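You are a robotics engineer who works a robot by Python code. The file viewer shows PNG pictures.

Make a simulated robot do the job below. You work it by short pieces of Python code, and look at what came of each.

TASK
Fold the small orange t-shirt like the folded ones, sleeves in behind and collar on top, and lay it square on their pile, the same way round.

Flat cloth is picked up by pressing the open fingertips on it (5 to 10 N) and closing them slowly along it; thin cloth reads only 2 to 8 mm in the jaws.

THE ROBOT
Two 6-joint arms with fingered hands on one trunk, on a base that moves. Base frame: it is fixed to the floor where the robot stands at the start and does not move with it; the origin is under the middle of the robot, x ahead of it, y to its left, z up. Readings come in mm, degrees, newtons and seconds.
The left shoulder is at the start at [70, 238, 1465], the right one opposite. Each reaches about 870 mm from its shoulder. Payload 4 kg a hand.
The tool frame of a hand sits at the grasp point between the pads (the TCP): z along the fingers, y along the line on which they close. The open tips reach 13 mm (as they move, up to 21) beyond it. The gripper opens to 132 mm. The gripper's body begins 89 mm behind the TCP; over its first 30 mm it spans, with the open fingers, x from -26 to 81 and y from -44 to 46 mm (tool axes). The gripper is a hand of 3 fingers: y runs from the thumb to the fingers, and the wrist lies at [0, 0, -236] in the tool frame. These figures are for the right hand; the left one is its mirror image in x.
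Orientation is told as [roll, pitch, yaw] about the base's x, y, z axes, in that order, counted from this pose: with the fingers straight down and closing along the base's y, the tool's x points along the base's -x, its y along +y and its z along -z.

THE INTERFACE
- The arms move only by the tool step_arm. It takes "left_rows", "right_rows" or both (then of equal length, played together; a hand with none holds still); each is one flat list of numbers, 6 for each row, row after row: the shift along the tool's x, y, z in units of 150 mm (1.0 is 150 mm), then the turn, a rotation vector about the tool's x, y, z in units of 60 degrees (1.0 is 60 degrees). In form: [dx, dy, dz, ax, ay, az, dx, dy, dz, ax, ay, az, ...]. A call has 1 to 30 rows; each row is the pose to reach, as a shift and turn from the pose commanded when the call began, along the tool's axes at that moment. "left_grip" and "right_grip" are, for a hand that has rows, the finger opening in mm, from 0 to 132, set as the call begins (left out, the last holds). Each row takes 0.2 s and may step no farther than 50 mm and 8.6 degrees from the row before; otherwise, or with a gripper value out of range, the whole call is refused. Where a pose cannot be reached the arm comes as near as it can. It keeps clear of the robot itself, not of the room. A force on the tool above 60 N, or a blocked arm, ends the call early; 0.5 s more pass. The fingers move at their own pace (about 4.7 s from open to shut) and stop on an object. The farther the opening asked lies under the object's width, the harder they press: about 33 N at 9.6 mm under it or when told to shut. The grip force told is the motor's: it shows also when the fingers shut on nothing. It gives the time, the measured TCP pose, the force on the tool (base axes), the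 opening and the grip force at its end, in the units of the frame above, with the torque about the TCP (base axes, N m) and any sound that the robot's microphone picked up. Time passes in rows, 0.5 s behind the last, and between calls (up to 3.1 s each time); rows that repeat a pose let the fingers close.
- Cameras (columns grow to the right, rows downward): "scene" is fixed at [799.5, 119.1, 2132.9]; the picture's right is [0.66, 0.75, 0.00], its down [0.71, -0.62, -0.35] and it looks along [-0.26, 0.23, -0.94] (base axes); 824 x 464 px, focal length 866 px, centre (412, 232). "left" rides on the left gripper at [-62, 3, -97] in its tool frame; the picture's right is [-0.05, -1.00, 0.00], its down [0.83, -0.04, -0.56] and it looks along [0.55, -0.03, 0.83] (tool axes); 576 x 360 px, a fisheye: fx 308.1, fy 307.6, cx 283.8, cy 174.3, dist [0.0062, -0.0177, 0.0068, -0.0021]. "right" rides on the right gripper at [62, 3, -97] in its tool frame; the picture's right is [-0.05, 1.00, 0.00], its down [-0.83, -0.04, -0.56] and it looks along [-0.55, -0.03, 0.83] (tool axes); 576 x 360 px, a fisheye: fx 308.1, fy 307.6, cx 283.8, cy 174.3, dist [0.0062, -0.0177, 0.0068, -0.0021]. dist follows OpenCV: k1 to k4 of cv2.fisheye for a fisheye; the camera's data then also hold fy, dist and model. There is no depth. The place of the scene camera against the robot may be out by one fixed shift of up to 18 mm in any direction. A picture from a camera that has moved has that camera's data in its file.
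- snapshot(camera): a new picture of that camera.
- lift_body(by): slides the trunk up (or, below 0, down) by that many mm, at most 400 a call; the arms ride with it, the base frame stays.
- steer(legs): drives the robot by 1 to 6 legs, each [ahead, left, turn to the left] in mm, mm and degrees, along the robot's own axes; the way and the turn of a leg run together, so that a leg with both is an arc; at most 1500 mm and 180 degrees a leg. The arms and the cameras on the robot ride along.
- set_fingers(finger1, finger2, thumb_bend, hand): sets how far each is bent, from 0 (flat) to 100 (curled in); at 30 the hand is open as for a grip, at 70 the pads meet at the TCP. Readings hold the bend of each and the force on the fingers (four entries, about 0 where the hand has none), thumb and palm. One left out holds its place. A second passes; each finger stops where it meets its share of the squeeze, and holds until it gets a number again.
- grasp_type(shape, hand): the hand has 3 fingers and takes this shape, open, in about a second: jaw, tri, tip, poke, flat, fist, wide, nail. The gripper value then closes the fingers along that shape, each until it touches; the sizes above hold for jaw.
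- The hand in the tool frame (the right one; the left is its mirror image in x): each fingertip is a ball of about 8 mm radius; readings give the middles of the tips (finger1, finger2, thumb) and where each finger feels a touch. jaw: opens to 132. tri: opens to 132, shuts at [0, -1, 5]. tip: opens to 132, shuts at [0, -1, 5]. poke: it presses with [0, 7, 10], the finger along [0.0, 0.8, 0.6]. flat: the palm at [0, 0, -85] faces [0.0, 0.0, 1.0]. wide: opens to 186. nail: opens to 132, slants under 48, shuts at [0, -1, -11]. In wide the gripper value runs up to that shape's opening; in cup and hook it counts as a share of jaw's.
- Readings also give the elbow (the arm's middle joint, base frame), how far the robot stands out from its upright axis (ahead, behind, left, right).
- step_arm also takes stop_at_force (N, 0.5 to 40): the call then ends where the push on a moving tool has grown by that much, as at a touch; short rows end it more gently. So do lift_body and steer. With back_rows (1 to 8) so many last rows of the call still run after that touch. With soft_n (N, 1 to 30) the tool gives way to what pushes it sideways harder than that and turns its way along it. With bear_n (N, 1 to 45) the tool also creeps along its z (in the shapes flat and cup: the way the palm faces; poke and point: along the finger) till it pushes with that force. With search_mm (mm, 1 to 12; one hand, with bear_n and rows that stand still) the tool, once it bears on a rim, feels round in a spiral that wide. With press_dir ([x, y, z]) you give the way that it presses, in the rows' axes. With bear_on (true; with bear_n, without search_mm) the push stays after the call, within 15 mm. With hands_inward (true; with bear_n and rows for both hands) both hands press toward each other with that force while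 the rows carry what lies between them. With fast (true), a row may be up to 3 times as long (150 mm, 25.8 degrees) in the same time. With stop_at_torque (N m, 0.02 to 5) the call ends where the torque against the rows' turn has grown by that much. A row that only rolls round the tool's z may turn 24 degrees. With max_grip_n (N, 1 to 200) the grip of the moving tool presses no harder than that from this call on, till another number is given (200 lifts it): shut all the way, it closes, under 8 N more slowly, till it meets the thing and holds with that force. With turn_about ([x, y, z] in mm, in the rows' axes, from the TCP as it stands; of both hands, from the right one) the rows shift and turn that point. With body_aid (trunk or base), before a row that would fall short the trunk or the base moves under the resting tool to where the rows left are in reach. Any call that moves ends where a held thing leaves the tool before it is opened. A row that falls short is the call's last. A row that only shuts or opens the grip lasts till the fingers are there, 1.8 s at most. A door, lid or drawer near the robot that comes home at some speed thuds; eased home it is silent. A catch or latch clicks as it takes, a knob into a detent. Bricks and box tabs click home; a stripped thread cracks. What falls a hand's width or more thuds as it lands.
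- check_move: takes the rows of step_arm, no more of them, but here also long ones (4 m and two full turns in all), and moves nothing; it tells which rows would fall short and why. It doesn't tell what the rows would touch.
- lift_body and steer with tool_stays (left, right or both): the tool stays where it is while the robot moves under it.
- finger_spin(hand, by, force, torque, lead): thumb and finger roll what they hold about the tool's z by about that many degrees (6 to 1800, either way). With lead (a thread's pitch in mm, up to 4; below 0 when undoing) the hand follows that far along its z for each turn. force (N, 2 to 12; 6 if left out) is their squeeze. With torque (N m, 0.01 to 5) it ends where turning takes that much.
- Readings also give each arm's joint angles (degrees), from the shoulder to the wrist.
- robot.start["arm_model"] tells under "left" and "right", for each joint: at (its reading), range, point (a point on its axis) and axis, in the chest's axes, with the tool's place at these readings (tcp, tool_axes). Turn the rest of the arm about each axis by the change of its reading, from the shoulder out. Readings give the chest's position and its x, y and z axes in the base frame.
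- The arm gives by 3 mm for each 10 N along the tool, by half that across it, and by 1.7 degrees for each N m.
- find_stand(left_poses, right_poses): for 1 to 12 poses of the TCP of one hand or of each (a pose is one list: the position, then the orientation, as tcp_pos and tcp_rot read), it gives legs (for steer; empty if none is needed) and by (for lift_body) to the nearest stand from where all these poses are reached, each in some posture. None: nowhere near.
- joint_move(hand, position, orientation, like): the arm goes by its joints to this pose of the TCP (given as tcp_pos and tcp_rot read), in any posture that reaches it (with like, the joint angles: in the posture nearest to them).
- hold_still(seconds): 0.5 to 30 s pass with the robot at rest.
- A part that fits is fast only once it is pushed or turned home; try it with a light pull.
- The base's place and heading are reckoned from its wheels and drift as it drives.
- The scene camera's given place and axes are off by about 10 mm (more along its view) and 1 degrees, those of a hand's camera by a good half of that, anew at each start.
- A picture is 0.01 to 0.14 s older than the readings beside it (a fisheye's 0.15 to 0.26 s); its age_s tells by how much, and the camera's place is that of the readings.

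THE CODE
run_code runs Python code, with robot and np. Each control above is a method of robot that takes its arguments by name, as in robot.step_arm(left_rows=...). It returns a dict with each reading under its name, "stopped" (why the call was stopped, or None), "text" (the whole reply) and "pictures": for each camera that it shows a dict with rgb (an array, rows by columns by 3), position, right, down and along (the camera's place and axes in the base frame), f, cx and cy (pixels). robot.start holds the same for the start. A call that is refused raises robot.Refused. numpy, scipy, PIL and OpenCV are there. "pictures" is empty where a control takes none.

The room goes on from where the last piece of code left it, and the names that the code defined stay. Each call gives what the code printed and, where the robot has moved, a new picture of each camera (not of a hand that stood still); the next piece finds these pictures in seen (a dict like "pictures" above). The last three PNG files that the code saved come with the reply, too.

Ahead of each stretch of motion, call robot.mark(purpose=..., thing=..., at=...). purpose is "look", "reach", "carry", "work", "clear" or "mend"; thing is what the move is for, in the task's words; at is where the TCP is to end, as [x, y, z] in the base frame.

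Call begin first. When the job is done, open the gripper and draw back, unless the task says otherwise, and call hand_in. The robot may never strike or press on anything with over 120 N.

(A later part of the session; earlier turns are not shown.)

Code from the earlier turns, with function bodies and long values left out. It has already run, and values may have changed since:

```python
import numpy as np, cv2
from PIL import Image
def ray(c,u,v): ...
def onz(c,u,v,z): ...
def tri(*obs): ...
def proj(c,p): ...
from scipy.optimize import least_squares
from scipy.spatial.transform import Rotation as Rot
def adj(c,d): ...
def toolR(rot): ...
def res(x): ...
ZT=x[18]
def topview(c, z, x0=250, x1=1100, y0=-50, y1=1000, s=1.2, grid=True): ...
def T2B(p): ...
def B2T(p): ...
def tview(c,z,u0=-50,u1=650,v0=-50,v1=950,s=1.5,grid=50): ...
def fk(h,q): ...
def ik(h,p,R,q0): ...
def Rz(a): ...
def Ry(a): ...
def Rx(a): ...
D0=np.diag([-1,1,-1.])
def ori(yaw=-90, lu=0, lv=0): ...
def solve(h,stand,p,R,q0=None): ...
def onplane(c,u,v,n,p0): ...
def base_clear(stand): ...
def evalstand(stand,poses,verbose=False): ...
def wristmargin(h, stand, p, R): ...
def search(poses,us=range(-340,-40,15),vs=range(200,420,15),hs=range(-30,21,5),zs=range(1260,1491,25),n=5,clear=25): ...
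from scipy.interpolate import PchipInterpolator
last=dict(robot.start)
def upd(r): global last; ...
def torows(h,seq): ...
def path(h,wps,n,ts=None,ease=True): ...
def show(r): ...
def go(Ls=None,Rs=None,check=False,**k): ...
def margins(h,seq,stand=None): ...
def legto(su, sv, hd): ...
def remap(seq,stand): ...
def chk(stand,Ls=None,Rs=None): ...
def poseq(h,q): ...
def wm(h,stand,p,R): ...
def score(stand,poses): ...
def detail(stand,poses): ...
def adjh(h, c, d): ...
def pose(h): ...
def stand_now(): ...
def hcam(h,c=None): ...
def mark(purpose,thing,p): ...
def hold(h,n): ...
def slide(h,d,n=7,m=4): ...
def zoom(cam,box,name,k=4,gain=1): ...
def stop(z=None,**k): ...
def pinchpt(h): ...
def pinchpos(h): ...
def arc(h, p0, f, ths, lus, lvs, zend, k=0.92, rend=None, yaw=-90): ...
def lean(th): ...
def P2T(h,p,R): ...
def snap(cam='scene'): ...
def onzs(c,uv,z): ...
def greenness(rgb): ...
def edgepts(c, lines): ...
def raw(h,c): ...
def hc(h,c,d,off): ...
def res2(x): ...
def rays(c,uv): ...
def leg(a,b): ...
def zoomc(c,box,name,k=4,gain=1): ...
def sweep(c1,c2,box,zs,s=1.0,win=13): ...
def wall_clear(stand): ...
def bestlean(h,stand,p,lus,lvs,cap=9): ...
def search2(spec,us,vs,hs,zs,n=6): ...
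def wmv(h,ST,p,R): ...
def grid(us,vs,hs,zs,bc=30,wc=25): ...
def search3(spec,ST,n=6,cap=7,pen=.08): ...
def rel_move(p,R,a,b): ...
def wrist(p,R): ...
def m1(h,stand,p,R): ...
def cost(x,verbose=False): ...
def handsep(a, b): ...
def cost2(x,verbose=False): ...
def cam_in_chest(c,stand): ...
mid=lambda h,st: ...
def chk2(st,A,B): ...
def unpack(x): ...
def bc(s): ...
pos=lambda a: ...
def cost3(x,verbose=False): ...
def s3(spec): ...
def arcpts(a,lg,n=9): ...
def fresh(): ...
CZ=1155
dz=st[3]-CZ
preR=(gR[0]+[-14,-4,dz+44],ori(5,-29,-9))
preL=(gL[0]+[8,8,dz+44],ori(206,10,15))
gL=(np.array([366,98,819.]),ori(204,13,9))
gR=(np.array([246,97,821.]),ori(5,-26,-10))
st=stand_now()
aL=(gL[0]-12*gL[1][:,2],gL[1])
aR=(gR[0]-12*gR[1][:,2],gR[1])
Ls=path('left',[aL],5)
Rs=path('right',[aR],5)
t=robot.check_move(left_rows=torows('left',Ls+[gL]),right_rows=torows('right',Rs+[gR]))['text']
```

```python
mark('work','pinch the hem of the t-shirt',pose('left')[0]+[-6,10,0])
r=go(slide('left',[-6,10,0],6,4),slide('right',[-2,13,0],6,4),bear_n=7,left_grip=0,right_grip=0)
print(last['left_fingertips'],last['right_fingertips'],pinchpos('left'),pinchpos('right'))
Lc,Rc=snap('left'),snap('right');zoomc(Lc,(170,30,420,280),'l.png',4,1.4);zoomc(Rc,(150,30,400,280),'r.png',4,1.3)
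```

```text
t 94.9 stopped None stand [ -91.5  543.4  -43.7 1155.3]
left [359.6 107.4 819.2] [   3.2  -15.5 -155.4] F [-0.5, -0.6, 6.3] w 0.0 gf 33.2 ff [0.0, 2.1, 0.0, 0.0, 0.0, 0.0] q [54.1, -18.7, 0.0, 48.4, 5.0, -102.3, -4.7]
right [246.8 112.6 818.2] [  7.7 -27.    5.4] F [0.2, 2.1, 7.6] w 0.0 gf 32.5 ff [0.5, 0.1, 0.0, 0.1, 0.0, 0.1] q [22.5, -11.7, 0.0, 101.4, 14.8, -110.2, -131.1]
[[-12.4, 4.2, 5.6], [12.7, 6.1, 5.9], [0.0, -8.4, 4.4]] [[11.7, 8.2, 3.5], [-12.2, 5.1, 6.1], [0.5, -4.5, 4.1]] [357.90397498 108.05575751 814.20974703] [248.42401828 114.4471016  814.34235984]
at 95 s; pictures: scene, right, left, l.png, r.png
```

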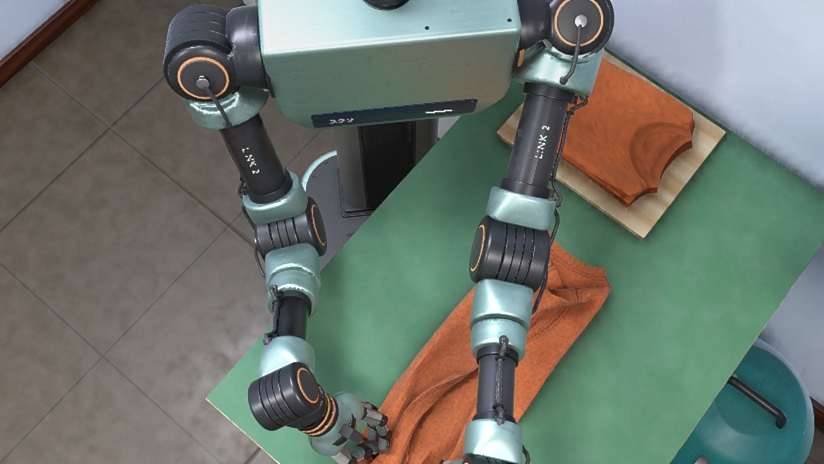

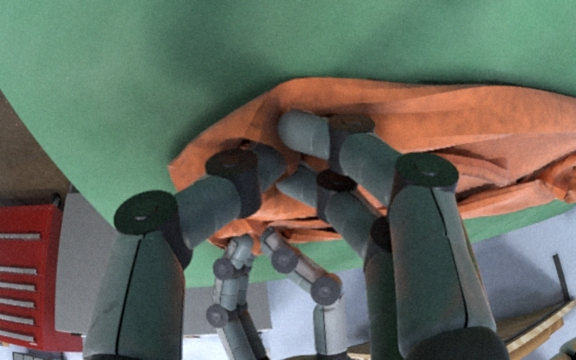

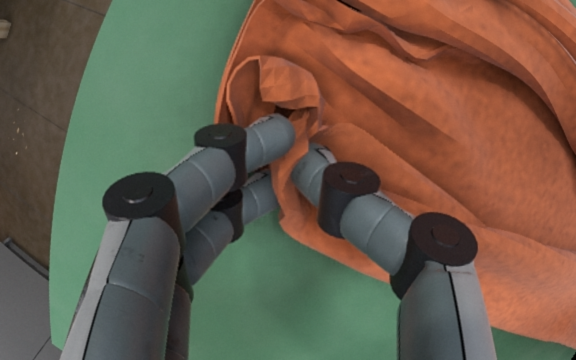

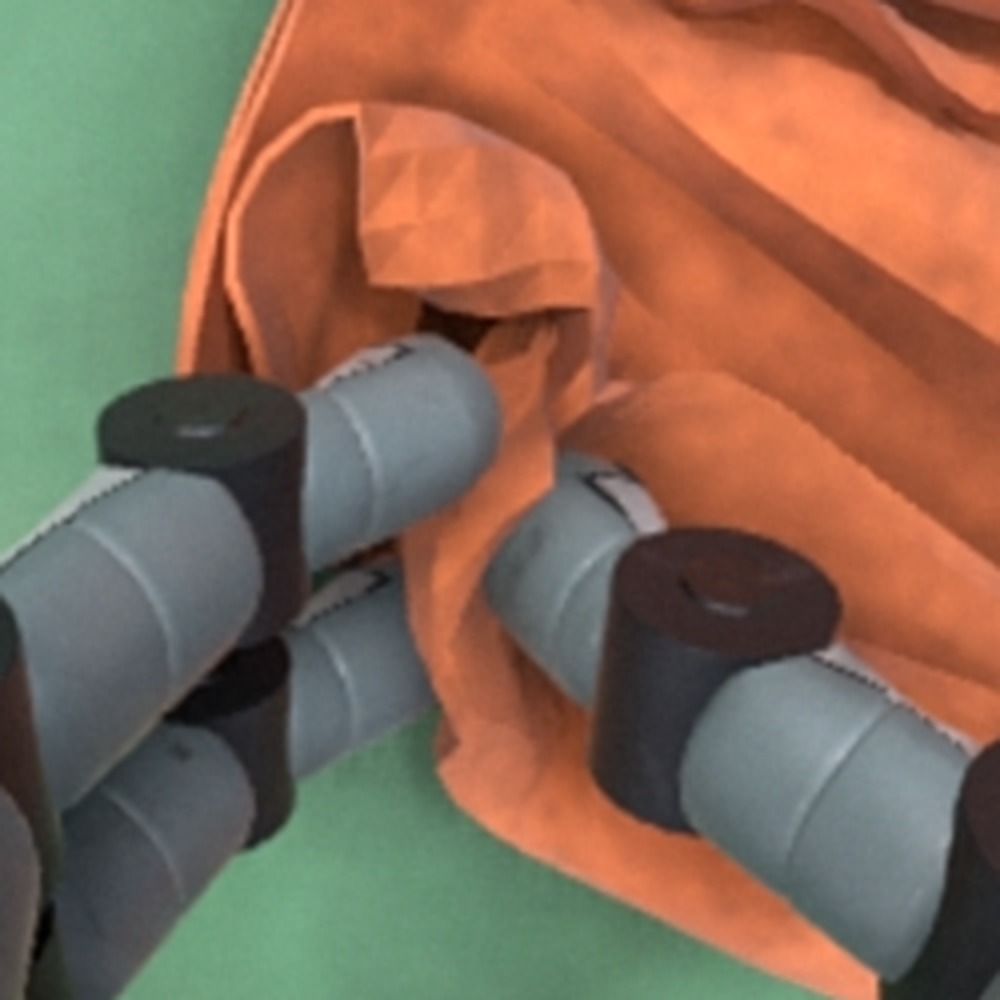

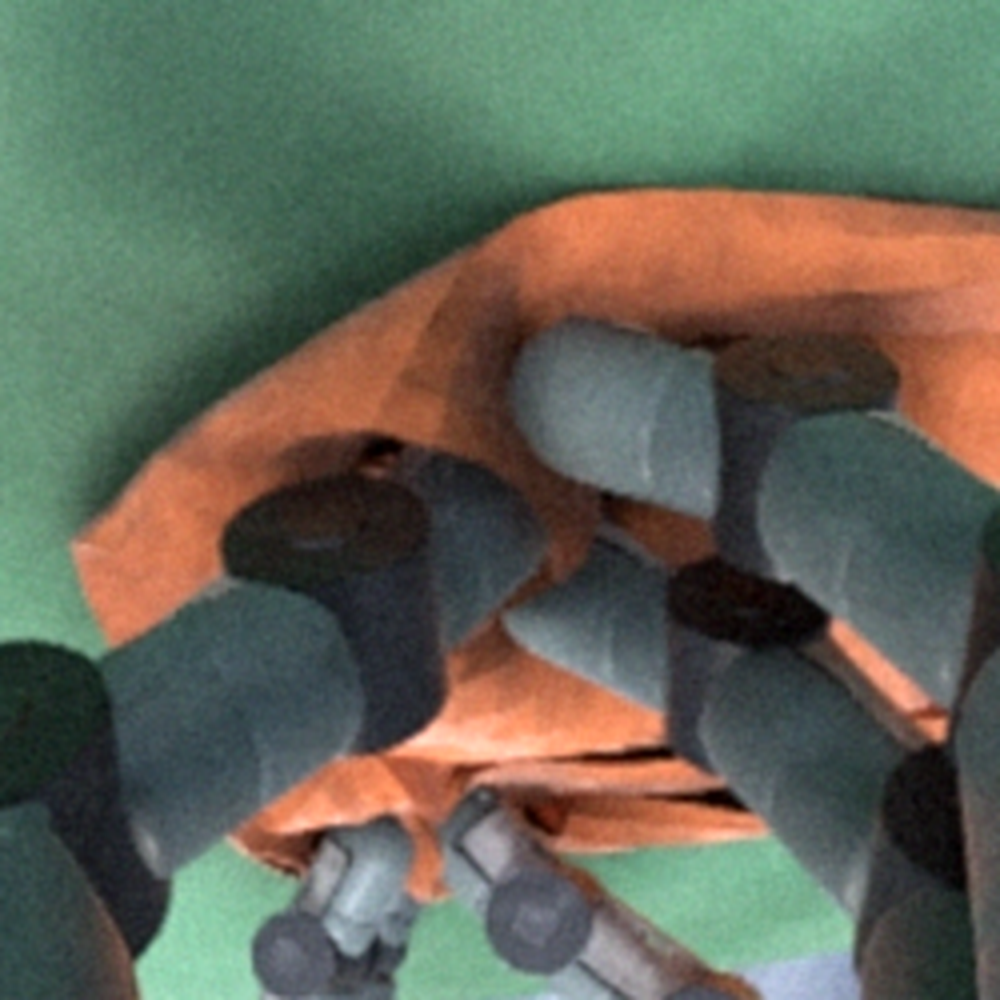

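```python
def oriv(yaw,lu,lv):
    n=len(lu);return Rot.from_euler('y',np.array(lu)[:,None],degrees=True).as_matrix()@Rot.from_euler('x',-np.array(lv)[:,None],degrees=True).as_matrix()@Rot.from_euler('z',np.array(yaw,float)[:,None]*np.ones((n,1)),degrees=True).as_matrix()@D0
def unori(R):
    M=R@D0;z=M[:,2];lv=np.degrees(np.arcsin(z[1]));lu=np.degrees(np.arctan2(z[0],z[2]));Q=(Ry(lu)@Rx(-lv)).T@M
    return np.degrees(np.arctan2(Q[1,0],Q[0,0])),lu,lv
def cons(h,ST,Pp,Rm):
    ST=np.atleast_2d(np.array(ST,float));su,sv,hd,cz=ST.T;sg=1 if h=='left' else -1;c,s_=np.cos(np.radians(hd)),np.sin(np.radians(hd))
    Z=Rm[:,:,2];q=Pp-236*Z;du,dv=q[:,0]-su,q[:,1]-sv
    wx=c*du+s_*dv-70;wy=sg*(-s_*du+c*dv)-238;wz=q[:,2]-cz
    zx=c*Z[:,0]+s_*Z[:,1];zy=sg*(-s_*Z[:,0]+c*Z[:,1]);zz=Z[:,2]
    a=322.1;b=316.9;d=np.sqrt(wx**2+wy**2+wz**2)
    q4=np.arccos(np.clip((d*d-a*a-b*b)/(2*a*b),-1,.999))+.188
    fx=30+b*np.sin(q4-.0948);fz=320.7+b*np.cos(q4-.0948)
    ab=np.arcsin(np.clip(wy/fz,-.99,.99));p1=np.arctan2(wx,-wz)-np.arctan2(fx,fz*np.cos(ab))
    f0,f1,f2=np.sin(q4),np.cos(q4)*np.sin(ab),-np.cos(q4)*np.cos(ab)
    wp=np.degrees(np.arccos(np.clip((f0*np.cos(p1)-f2*np.sin(p1))*zx+f1*zy+(f0*np.sin(p1)+f2*np.cos(p1))*zz,-1,1)))
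    elz=cz-320.7*np.cos(ab)*np.cos(p1)+30*np.sin(p1)
    p1=np.degrees(p1);al=np.interp(p1,[-40,15,25,35,45,55,65,75],[9.3,9.3,11.3,14.3,17.3,19.3,21.3,22.5])
    return np.stack([(a+b-d-5)/3,(np.degrees(ab)+al)*2,115-wp,(fz-np.abs(wy))/5,144-np.degrees(q4),(wp-8)/2],1)
SPH=np.array([(20,25),(60,35),(110,46),(170,45),(236,55)],float)
def sepv(PL,RL_,PR,RR_):
    A=PL[:,None,:]-SPH[None,:,:1]*RL_[:,None,:,2];B=PR[:,None,:]-SPH[None,:,:1]*RR_[:,None,:,2]
    return (np.linalg.norm(A[:,:,None]-B[:,None],axis=-1)-SPH[:,1][None,:,None]-SPH[:,1][None,None,:]).reshape(len(PL),-1).min(1)
def curve(p0,wps,n,ts=None,ease=True):
    Ps=np.array([p0]+list(wps),float)
    if ts is None:d=np.linalg.norm(np.diff(Ps[:,:3],axis=0),axis=1)+1e-3;ts=np.cumsum(d)/d.sum()
    ts=np.r_[0,ts];ts[-1]=1;s=np.arange(1,n+1)/n
    if ease:s=.5*s+.5*(3*s**2-2*s**3)
    return PchipInterpolator(ts,Ps)(np.clip(s,0,1))
def leanplan(stand,CL,CR,start=None,pp=None,want=4,wpref=.05,wend=None,extra=None):
    # CL, CR: rows of [u,v,z,yaw,preferred lu,preferred lv] for the pinch points
    n=len(CL);H=('left','right');C=[np.array(CL),np.array(CR)]
    pp=pp or [pinchpt(h) for h in H];s0=start or [unori(pose(h)[1])[1:] for h in H]
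    w=np.full(n,wpref)
    if wend:w[-1]=wend
    def build(x):
        x=x.reshape(2,n,2);Rm=[oriv(C[i][:,3],x[i,:,0],x[i,:,1]) for i in(0,1)];return x,[C[i][:,:3]-Rm[i]@pp[i] for i in(0,1)],Rm
    def rs(x):
        x,Pp,Rm=build(x);r=[]
        for i in(0,1):
            r+=[pos(want-cons(H[i],stand,Pp[i],Rm[i])).ravel(),((x[i]-C[i][:,4:6])*w[:,None]).ravel()]
            y=np.vstack([s0[i],s0[i],x[i],x[i][-1]]);r+=[(np.diff(y,2,axis=0)*.5).ravel(),(np.diff(y,axis=0)*.1).ravel(),pos(np.linalg.norm(np.diff(y,axis=0),axis=1)-6)*3]
        r.append(pos(25-sepv(Pp[0],Rm[0],Pp[1],Rm[1]))*.3)
        if extra:r.append(extra(Pp,Rm))
        return np.concatenate(r)
    o=least_squares(rs,np.array([C[0][:,4:6],C[1][:,4:6]]).ravel(),max_nfev=60);x,Pp,Rm=build(o.x)
    for i in(0,1):print(H[i],'margin',cons(H[i],stand,Pp[i],Rm[i]).min(1).round().astype(int).tolist(),'lean',x[i][[0,n//2,-1]].round().tolist())
    print('sep',sepv(Pp[0],Rm[0],Pp[1],Rm[1]).min().round())
    return list(zip(Pp[0],Rm[0])),list(zip(Pp[1],Rm[1]))
def state(h,near=None):
    y,a,b=unori(pose(h)[1])
    if near is not None:y+=360*round((near-y)/360)
    return np.r_[pinchpos(h),y,a,b]
def ok(Ls,Rs):
    a={}
    if Ls:a['left_rows']=torows('left',Ls)
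    if Rs:a['right_rows']=torows('right',Rs)
    t=robot.check_move(**a)['text'];print('\n'.join(l for l in t.split('\n') if 'fingertips' not in l));return 'every row' in t
CL=curve(state('left',200),[[361,125,836,200,12,16],[366,165,856,188,10,22]],8)
CR=curve(state('right',0),[[247,135,836,3,-32,-16],[243,185,856,0,-38,-28]],8)
Ls,Rs=leanplan(stand_now(),CL,CR)
if ok(Ls,Rs):
    mark('work','fold the hem of the t-shirt up to the collar',[372,500,840])
    go(Ls,Rs);print(last['left_fingertips'],last['right_fingertips'])
```

```text
left margin [3, 4, 4, 4, 4, 4, 4, 4] lean [[15.0, 10.0], [16.0, 19.0], [15.0, 25.0]]
right margin [3, 4, 4, 4, 4, 4, 4, 4] lean [[-28.0, -14.0], [-36.0, -24.0], [-39.0, -28.0]]
sep 78.0
every row is in reach
t 97.1 stopped None stand [ -91.5  543.4  -43.7 1155.3]
left [368.  165.9 857.3] [  22.   -18.6 -172.2] F [-0.5, 0.5, -0.2] w 0.0 gf 15.1 ff [0.0, 0.1, 0.1, 0.1, 0.1, 0.0] q [37.0, -12.7, 0.0, 85.0, 17.7, -111.2, -19.7]
right [241.1 180.3 855.1] [ 27.9 -39.2   0. ] F [1.3, 0.5, -1.0] w 0.0 gf 32.9 ff [0.1, 0.1, 0.0, 0.0, 0.0, 0.0] q [17.8, -7.6, 0.0, 107.3, 42.2, -110.8, -121.5]
[[-12.4, 4.2, 5.6], [12.7, 6.1, 5.9], [-0.3, -8.1, 5.5]] [[11.3, 7.0, 3.8], [-12.0, 4.2, 5.9], [0.5, -4.5, 4.1]]
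at 97 s; pictures: scene, right, left
```

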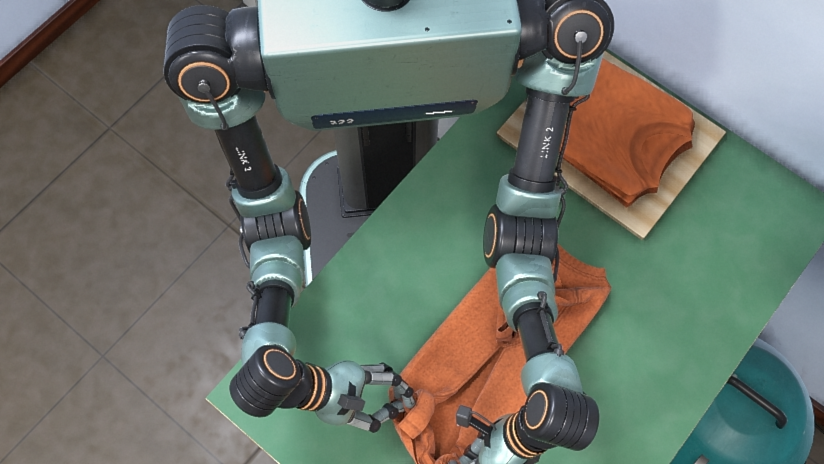

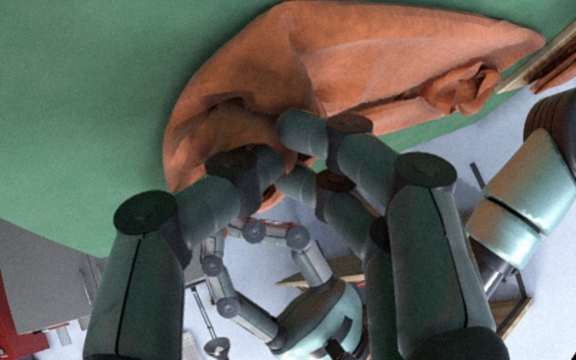

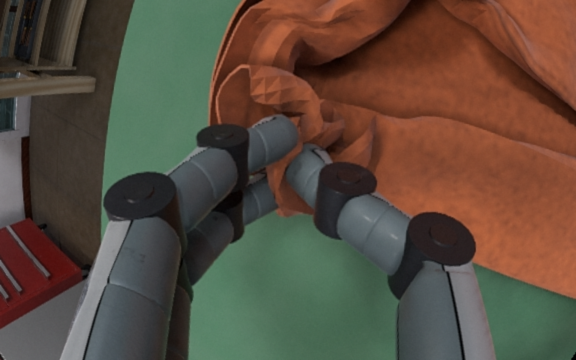

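```python
Lc,Rc,Sc=snap('left'),snap('right'),snap();zoomc(Lc,(170,0,470,280),'l.png',4,1.4);zoomc(Rc,(140,0,420,260),'r.png',4,1.4);zoomc(Sc,(350,330,530,464),'s.png',6,1.2)
```

```text
at 97 s; pictures: l.png, r.png, s.png
```

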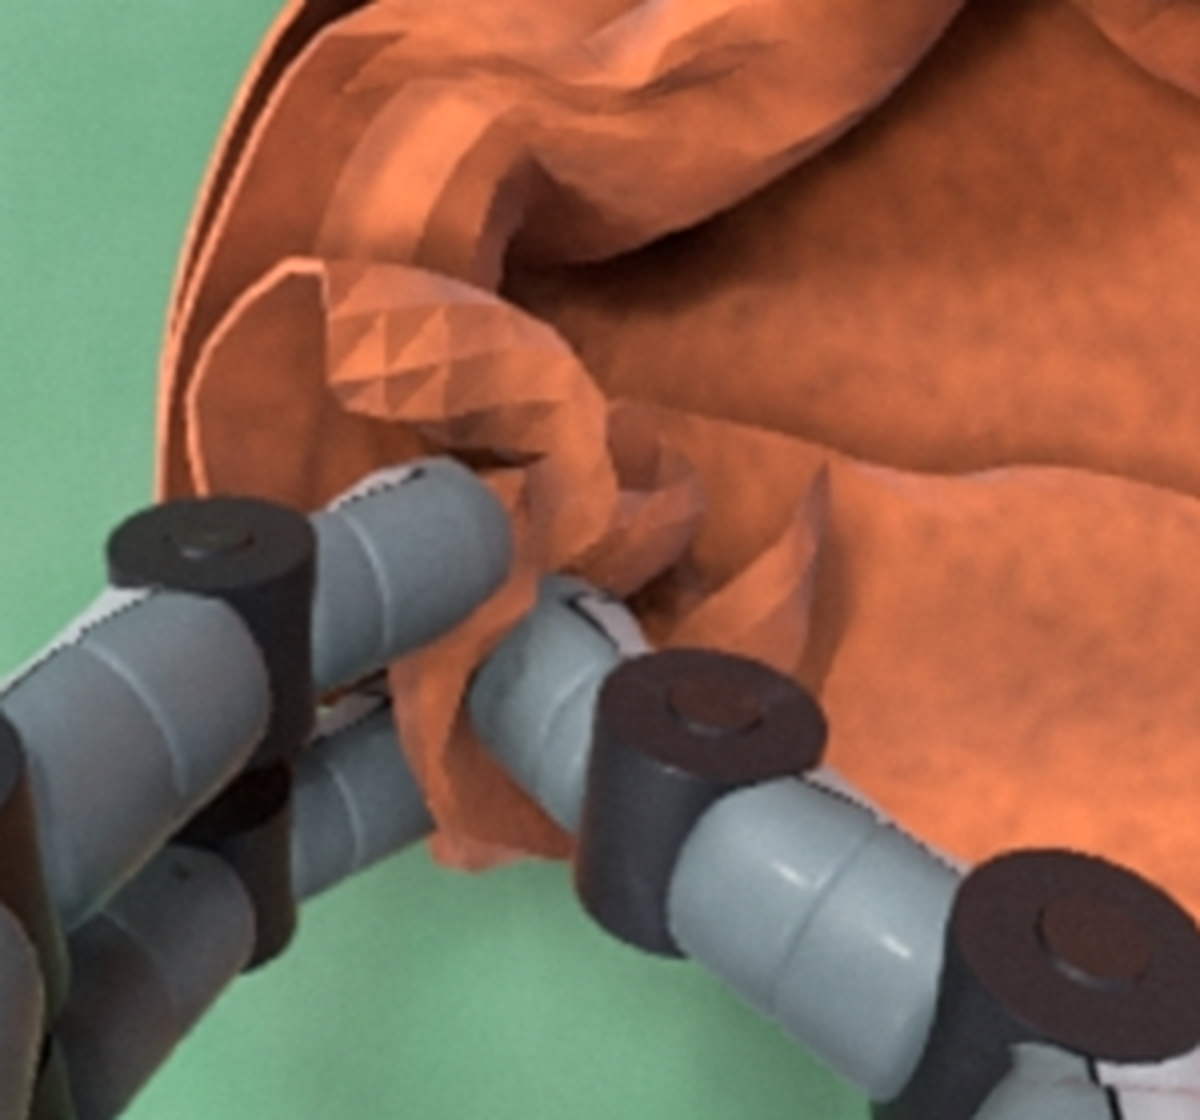

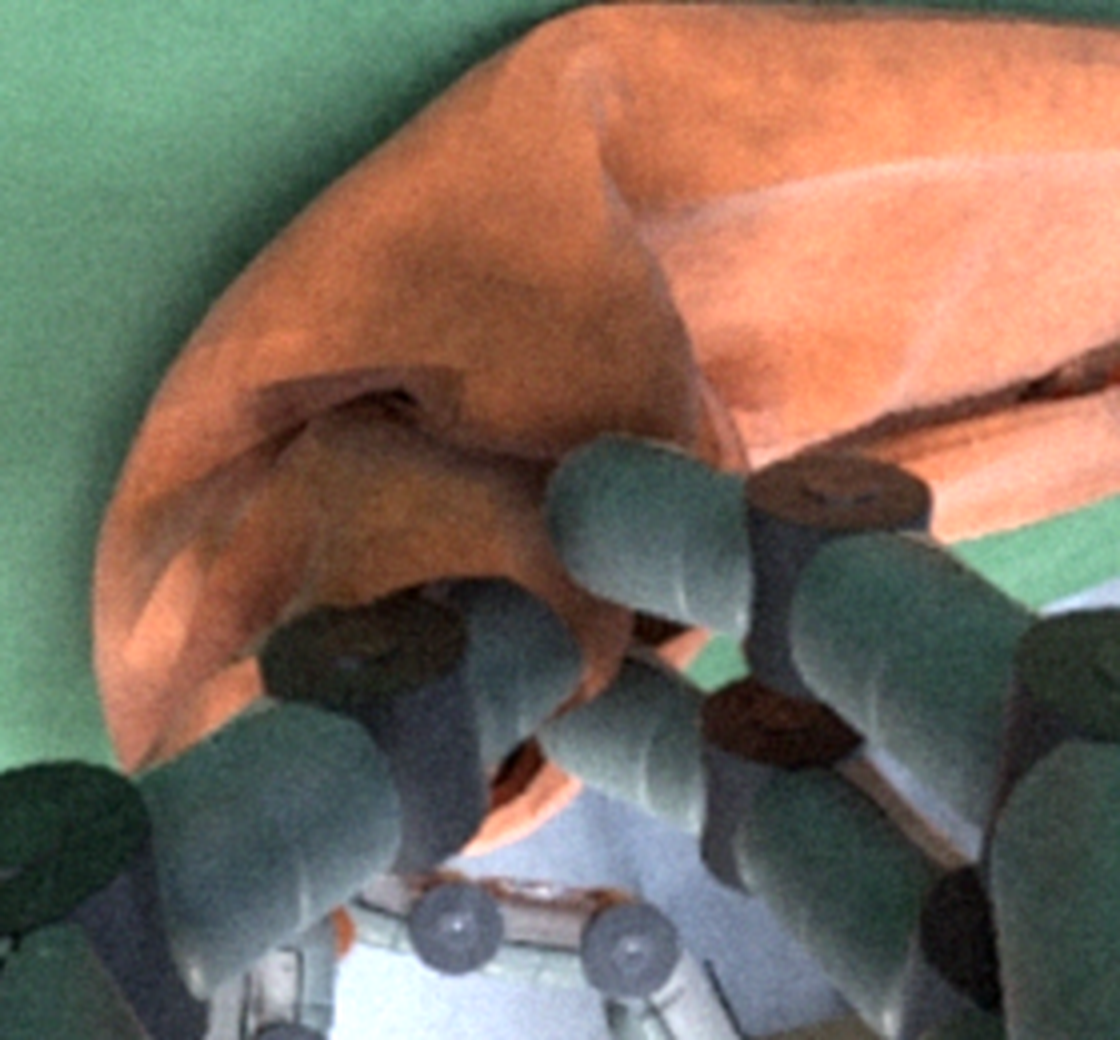

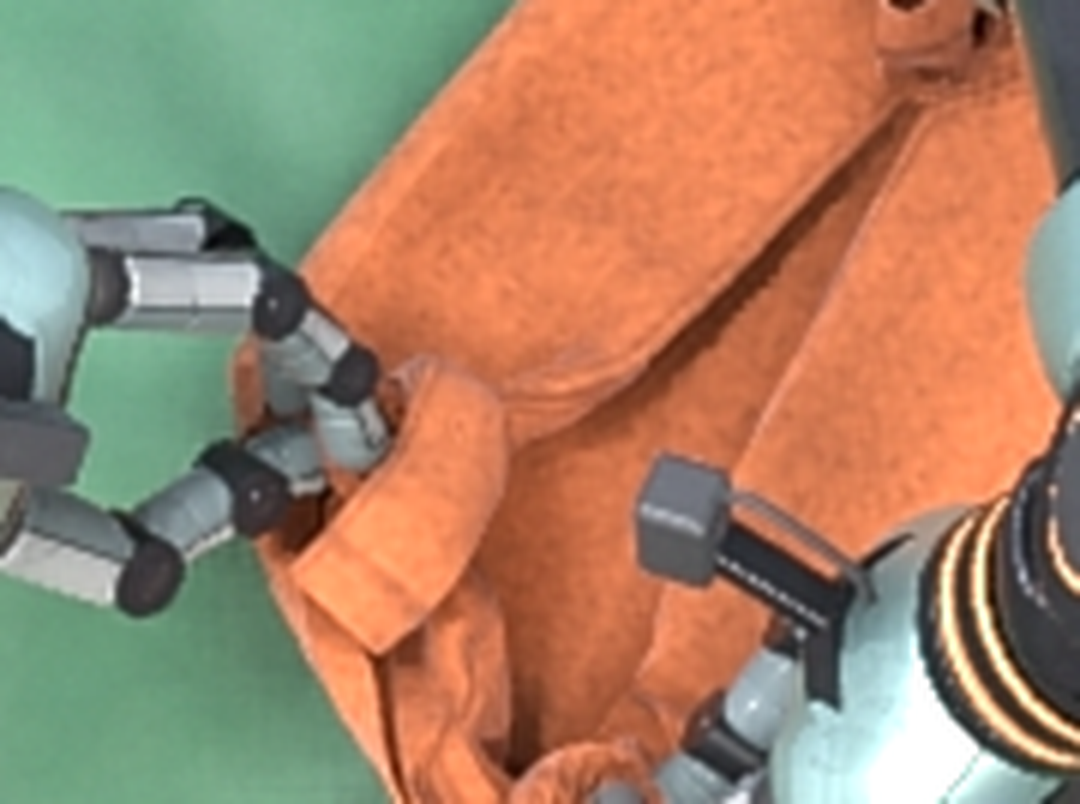

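```python
st=stand_now();pl,pr=pinchpos('left'),pinchpos('right');UP=90;out=[]
GRd=grid(range(-300,-190,6),range(540,600,6),np.arange(-20,-9,1.),[st[3]+UP],wc=33)
def bm(h,ST,p,lus,lvs,cap=6):
    opts=[(a,b) for a in lus for b in lvs];m=np.array([np.minimum(wmv(h,ST,p,ori(-90,a,b)),cap)-.06*np.hypot(a,b) for a,b in opts]);return m.max(0),[opts[i] for i in m.argmax(0)]
mR,aR_=bm('right',GRd,[243,500,845],range(-10,31,5),range(-55,-20,4));mL,aL_=bm('left',GRd,[366,515,845],range(-20,21,5),range(0,31,10))
for i,s_ in enumerate(GRd):
    a=rel_move(pl,np.eye(3),st,s_)[0];b=rel_move(pr,np.eye(3),st,s_)[0]
    c=abs((a[0]+b[0])/2-302)*.12+pos(a[1]-462)*.15
    out.append((min(mR[i],mL[i])-c,s_,a.round(),b.round(),aL_[i],aR_[i],round(mR[i],1)))
out.sort(key=lambda o:-o[0])
for o in out[:5]:print(o)
ST4=out[0][1];lg=leg(np.array(st[:3]),ST4[:3])
for s_ in arcpts(st[:3],lg,6):print(np.round(s_),round(bc(s_)),round(wall_clear(s_)),rel_move(pl,np.eye(3),st,tuple(s_)+(ST4[3],))[0].round(),rel_move(pr,np.eye(3),st,tuple(s_)+(ST4[3],))[0].round())
```

```text
(np.float64(0.4120968755924628), array([-240. ,  564. ,  -14. , 1245.3]), array([345., 462., 942.]), array([230., 417., 942.]), (10, 0), (30, -55), np.float64(2.2))
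(np.float64(0.2080868279298982), array([-240. ,  570. ,  -15. , 1245.3]), array([343., 458., 942.]), array([227., 415., 942.]), (10, 0), (30, -55), np.float64(2.2))
(np.float64(-0.15404364976805907), array([-240. ,  558. ,  -13. , 1245.3]), array([347., 466., 942.]), array([232., 419., 942.]), (10, 0), (30, -55), np.float64(2.0))
(np.float64(-0.16310305465853414), array([-246. ,  564. ,  -14. , 1245.3]), array([339., 462., 942.]), array([224., 417., 942.]), (5, 0), (30, -51), np.float64(2.3))
(np.float64(-0.16677002866632096), array([-234. ,  564. ,  -14. , 1245.3]), array([351., 462., 942.]), array([236., 417., 942.]), (10, 0), (30, -55), np.float64(0.9))
[-92. 543. -44.] 56 42 [366. 165. 942.] [243. 183. 942.]
[-120.  554.  -38.] 77 34 [374. 225. 942.] [250. 230. 942.]
[-149.  561.  -32.] 92 31 [376. 285. 942.] [252. 277. 942.]
[-179.  565.  -26.] 100 34 [372. 345. 942.] [250. 324. 942.]
[-210.  566.  -20.] 101 43 [362. 404. 942.] [242. 371. 942.]
[-240.  564.  -14.] 97 42 [345. 462. 942.] [230. 417. 942.]
at 97 s; pictures: none, as the robot has not moved
```

```python
r=upd(robot.lift_body(by=UP));show(r)
ST4=np.array([-234,563,-14.5]);lg=leg(np.array(stand_now()[:3]),ST4)
r=upd(robot.steer(legs=[lg]));show(r);print(pinchpos('left'),pinchpos('right'))
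Lc,Rc,Sc=snap('left'),snap('right'),snap();Image.fromarray(tview(Sc,ZT+10,100,500,100,700,2.)).save('top.png')
```

```text
t 98.9 stopped None stand [ -91.5  543.4  -43.7 1244.6]
left [368.5 165.9 946.4] [  21.9  -18.6 -172.1] F [-0.4, 1.2, -0.4] w 0.0 gf 14.5 ff [0.1, 0.0, 0.0, 0.0, 0.0, 0.0] q [37.0, -12.7, 0.0, 85.0, 17.7, -111.3, -19.7]
right [241.2 179.6 943.8] [ 27.9 -39.1   0. ] F [1.3, 0.4, -1.2] w 0.0 gf 32.9 ff [0.1, 0.0, 0.0, 0.1, 0.0, 0.1] q [17.8, -7.5, 0.0, 107.2, 42.2, -110.8, -121.5]
t 101.5 stopped None stand [-237.3  564.4  -14.4 1244.5]
left [347.7 460.7 947. ] [  21.9  -18.6 -142.8] F [-0.7, 0.7, -0.4] w 0.0 gf 14.6 ff [0.1, 0.1, 0.1, 0.1, 0.0, 0.1] q [37.1, -12.7, 0.0, 85.0, 17.7, -111.4, -19.6]
right [230.1 410.8 944.4] [ 27.9 -39.1  29.4] F [0.8, 1.0, -0.9] w 0.0 gf 32.8 ff [0.1, 0.0, 0.0, 0.0, 0.1, 0.0] q [17.9, -7.6, 0.0, 107.3, 42.3, -110.9, -121.4]
[346.57363593 459.01189111 941.55602241] [230.77370637 414.13521222 941.48327564]
at 102 s; pictures: scene, right, left, top.png
```

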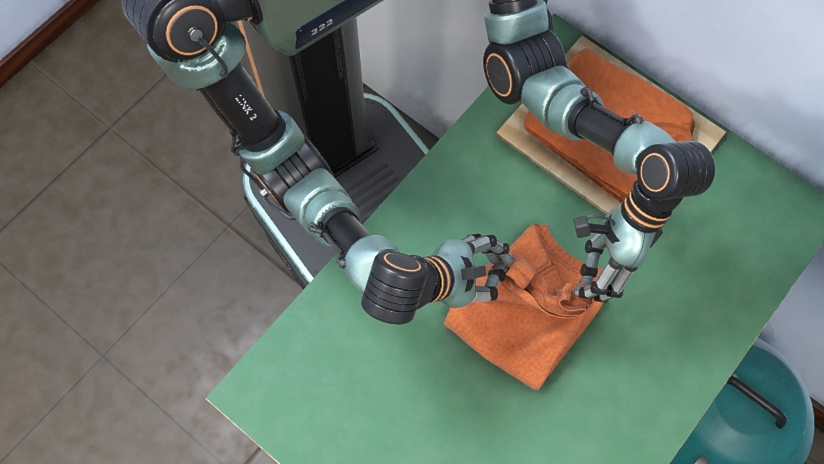

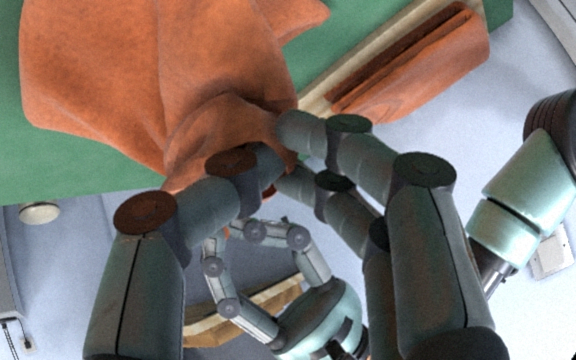

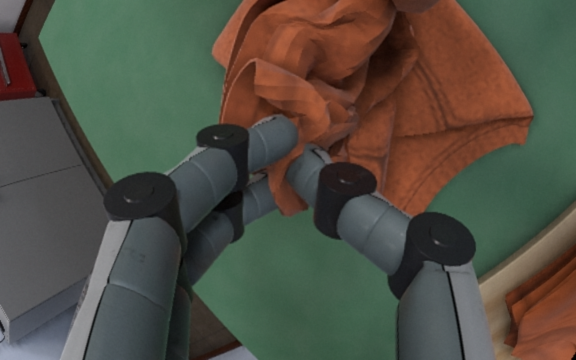

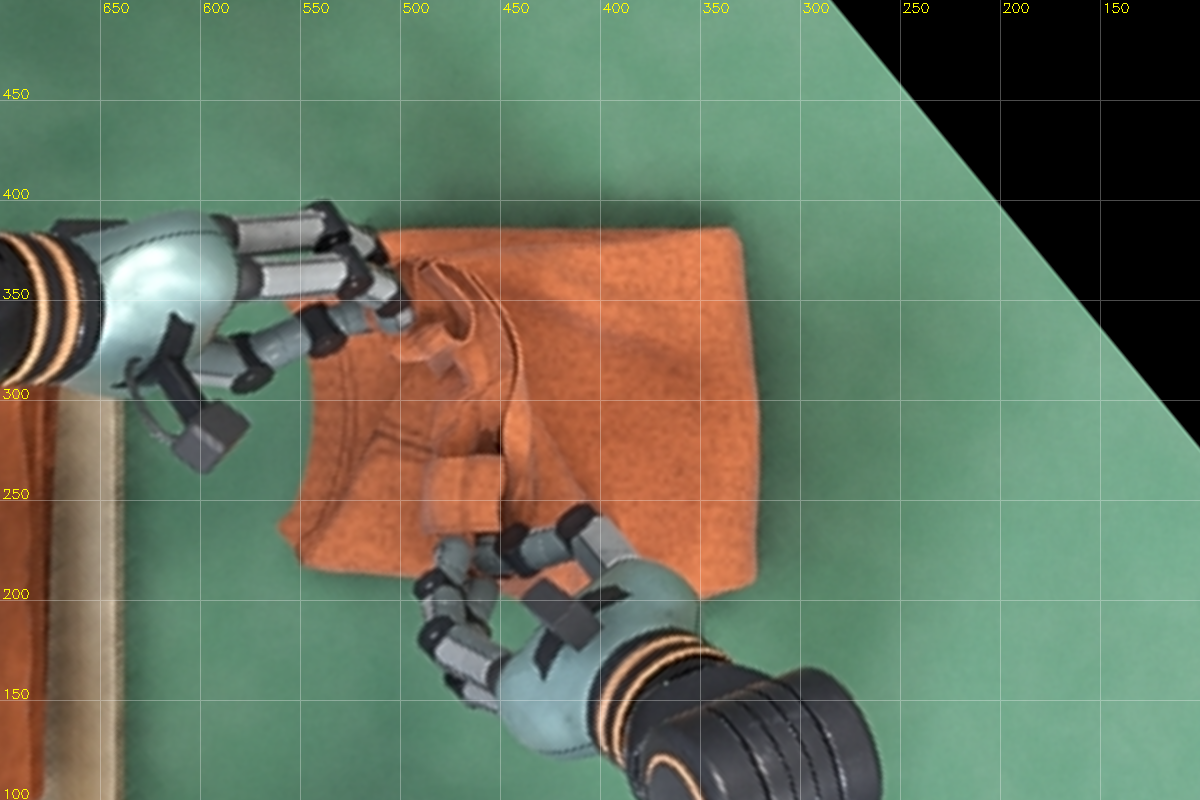

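```python
CL=curve(state('left',200),[[358,474,912,200,15,20],[366,490,875,190,10,18],[368,494,846,185,8,16]],12)
CR=curve(state('right',0),[[236,440,918,20,-5,-45],[241,463,880,10,10,-48],[243,470,846,5,15,-48]],12)
Ls,Rs=leanplan(stand_now(),CL,CR,want=3)
good=ok(Ls,Rs)
p,R=Rs[-1];print('right knuckle, body, camera, wrist z',[(p+R@np.array(a)).round().tolist() for a in([0,-55,-45],[0,-46,-105],[81,0,-97],[-26,-44,-100],[0,0,-236])])
```

```text
left margin [4, 4, 4, 4, 4, 5, 6, 7, 8, 9, 10, 10] lean [[1.0, 28.0], [9.0, 20.0], [10.0, 17.0]]
right margin [3, 3, 3, 3, 3, 3, 3, 3, 3, 3, 4, 4] lean [[-19.0, -44.0], [3.0, -53.0], [12.0, -53.0]]
sep 86.0
every row is in reach
right knuckle, body, camera, wrist z [[245.0, 397.0, 831.0], [253.0, 355.0, 874.0], [176.0, 385.0, 917.0], [278.0, 361.0, 869.0], [274.0, 278.0, 988.0]]
at 102 s; pictures: scene
```

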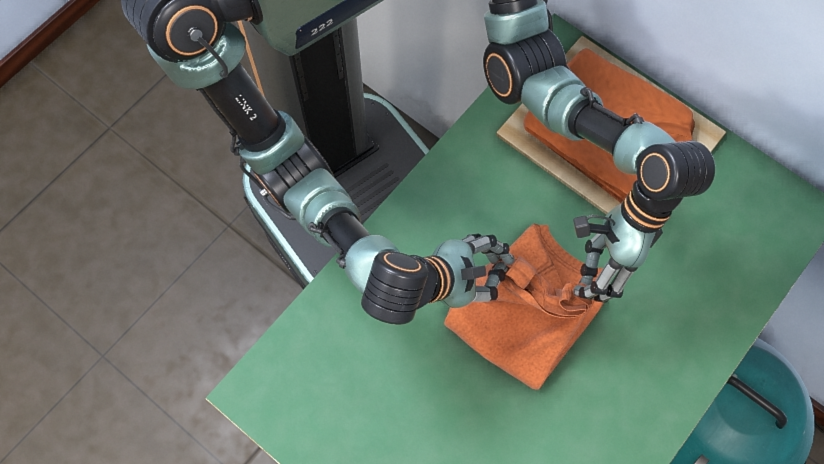

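```python
if good:
    go(Ls,Rs);print(pinchpos('left'),pinchpos('right'))
    Lc,Rc,Sc=snap('left'),snap('right'),snap();Image.fromarray(tview(Sc,ZT+20,120,470,220,680,2.6)).save('top.png')
```

```text
t 104.4 stopped None stand [-237.3  564.3  -14.4 1244.5]
left [369.  494.6 852.3] [  16.5  -11.3 -174.9] F [-0.7, 0.2, 0.4] w 0.0 gf 14.8 ff [0.1, 0.0, 0.0, 0.1, 0.0, 0.1] q [43.4, -8.7, 0.0, 59.3, 13.9, -105.2, -59.2]
right [243.1 466.4 848.8] [53.3  8.2  2.8] F [1.1, 1.4, -0.2] w 0.0 gf 33.1 ff [0.0, 0.0, 0.0, 0.0, 0.1, 0.0] q [28.9, -10.7, 0.0, 67.4, 44.3, -109.3, -86.2]
[367.77164262 494.3529016  846.61508542] [242.66318591 469.63891939 846.99042353]
at 105 s; pictures: scene, right, left, top.png
```

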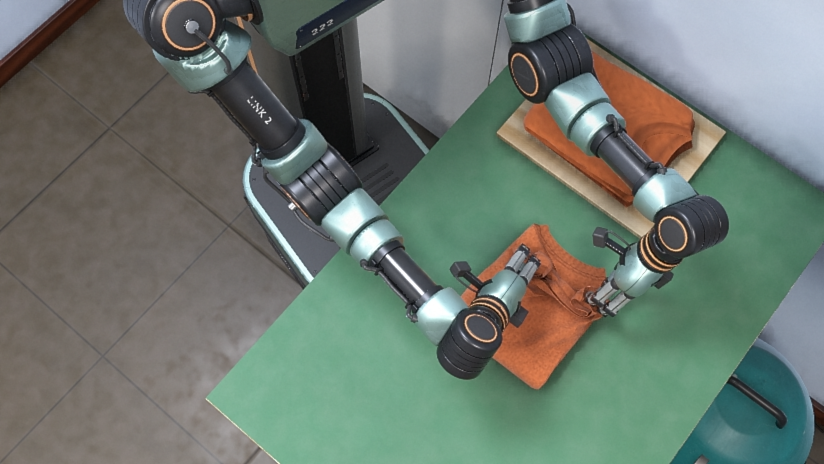

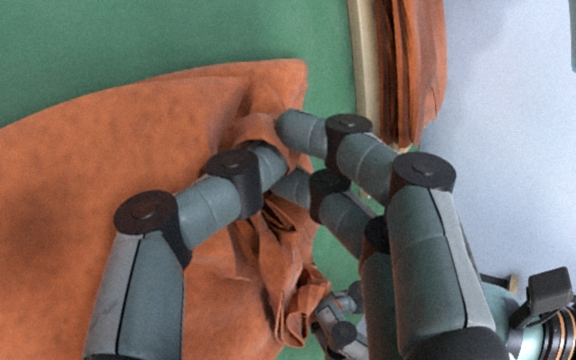

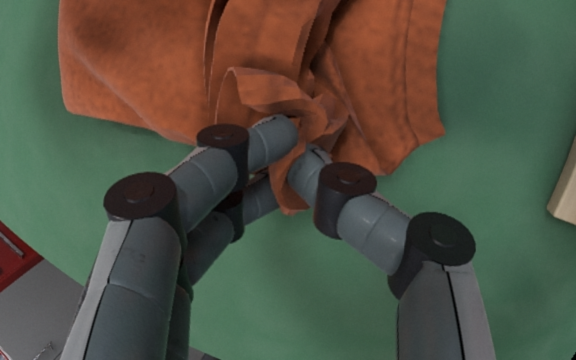

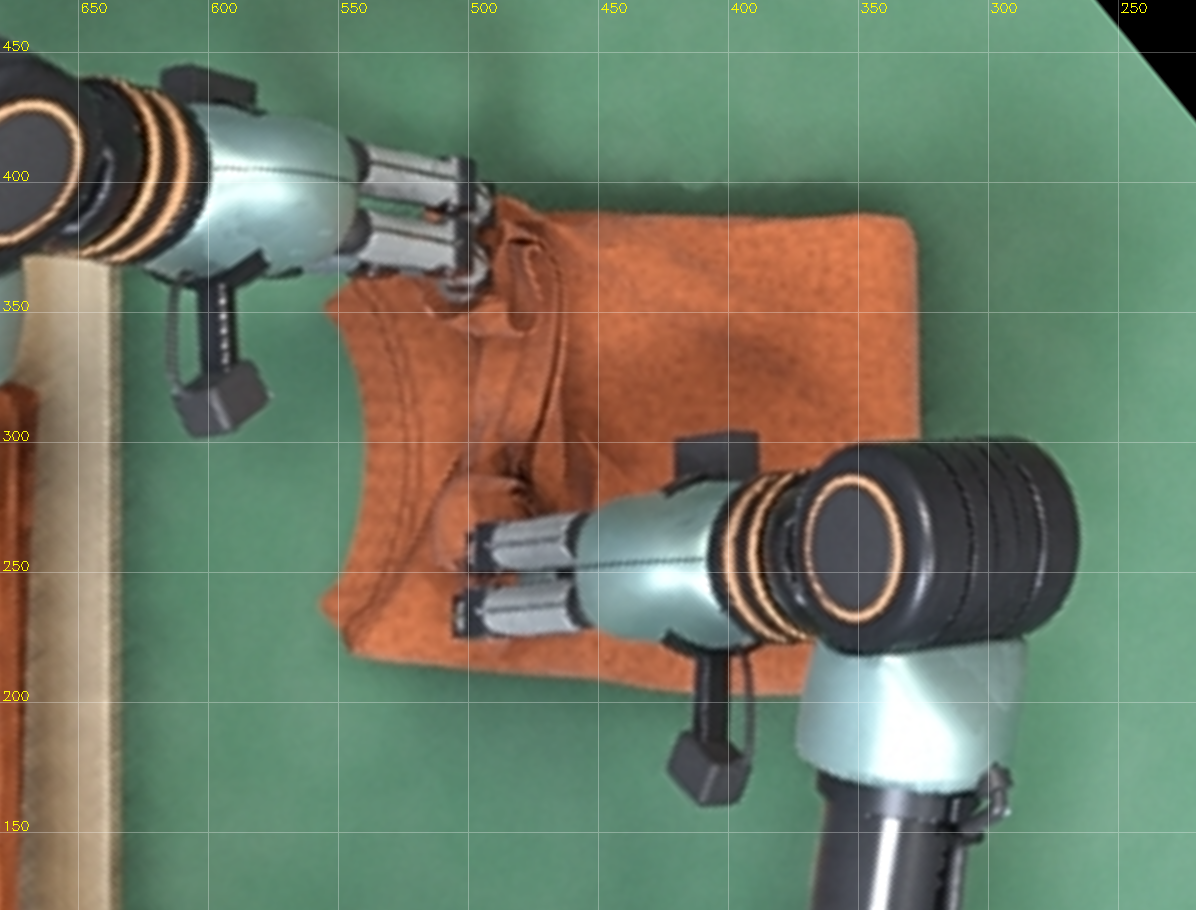

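```python
sl,sr=state('left',200),state('right',0)
CL=curve(sl,[sl+[0,0,3,0,0,0],sl+[2,3,16,0,0,0],[372,485,915,185,8,12]],11,ts=[.25,.5,1],ease=False)
CR=curve(sr,[sr+[0,0,9,0,0,0],sr+[0,-2,26,0,0,0],[238,430,915,5,0,-45]],11,ts=[.25,.5,1],ease=False)
Ls,Rs=leanplan(stand_now(),CL,CR,want=3)
if ok(Ls,Rs):
    mark('clear','hem of the t-shirt',Ls[-1][0])
    go(Ls,Rs,left_grip=40,right_grip=40)
    Lc,Rc,Sc=snap('left'),snap('right'),snap();V6={'left':Lc,'right':Rc,'scene':Sc};Image.fromarray(tview(Sc,ZT+20,120,470,220,680,2.6)).save('top.png')
    zoomc(Lc,(60,0,500,260),'l.png',3,1.4)
```

```text
left margin [10, 10, 10, 9, 8, 8, 7, 6, 5, 4, 3] lean [[10.0, 17.0], [9.0, 18.0], [7.0, 18.0]]
right margin [3, 3, 3, 3, 3, 3, 4, 4, 4, 3, 3] lean [[12.0, -53.0], [7.0, -54.0], [1.0, -57.0]]
sep 86.0
every row is in reach
t 111.1 stopped None stand [-237.3  564.3  -14.4 1244.5]
left [372.8 484.9 920.4] [  17.3   -8.  -175.3] F [-0.6, 0.3, -0.1] w 40.6 gf 0.1 ff [0.1, 0.0, 0.1, 0.0, 0.0, 0.1] q [45.6, -10.7, 0.0, 67.9, 12.5, -112.5, -57.0]
right [238.9 426.  916.1] [56.4 -2.9  2.9] F [1.3, 1.6, -0.9] w 40.3 gf 0.0 ff [0.1, 0.0, 0.0, 0.0, 0.0, 0.1] q [26.5, -4.7, 0.0, 82.8, 56.2, -112.6, -84.7]
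at 111 s; pictures: scene, right, left, top.png, l.png
```

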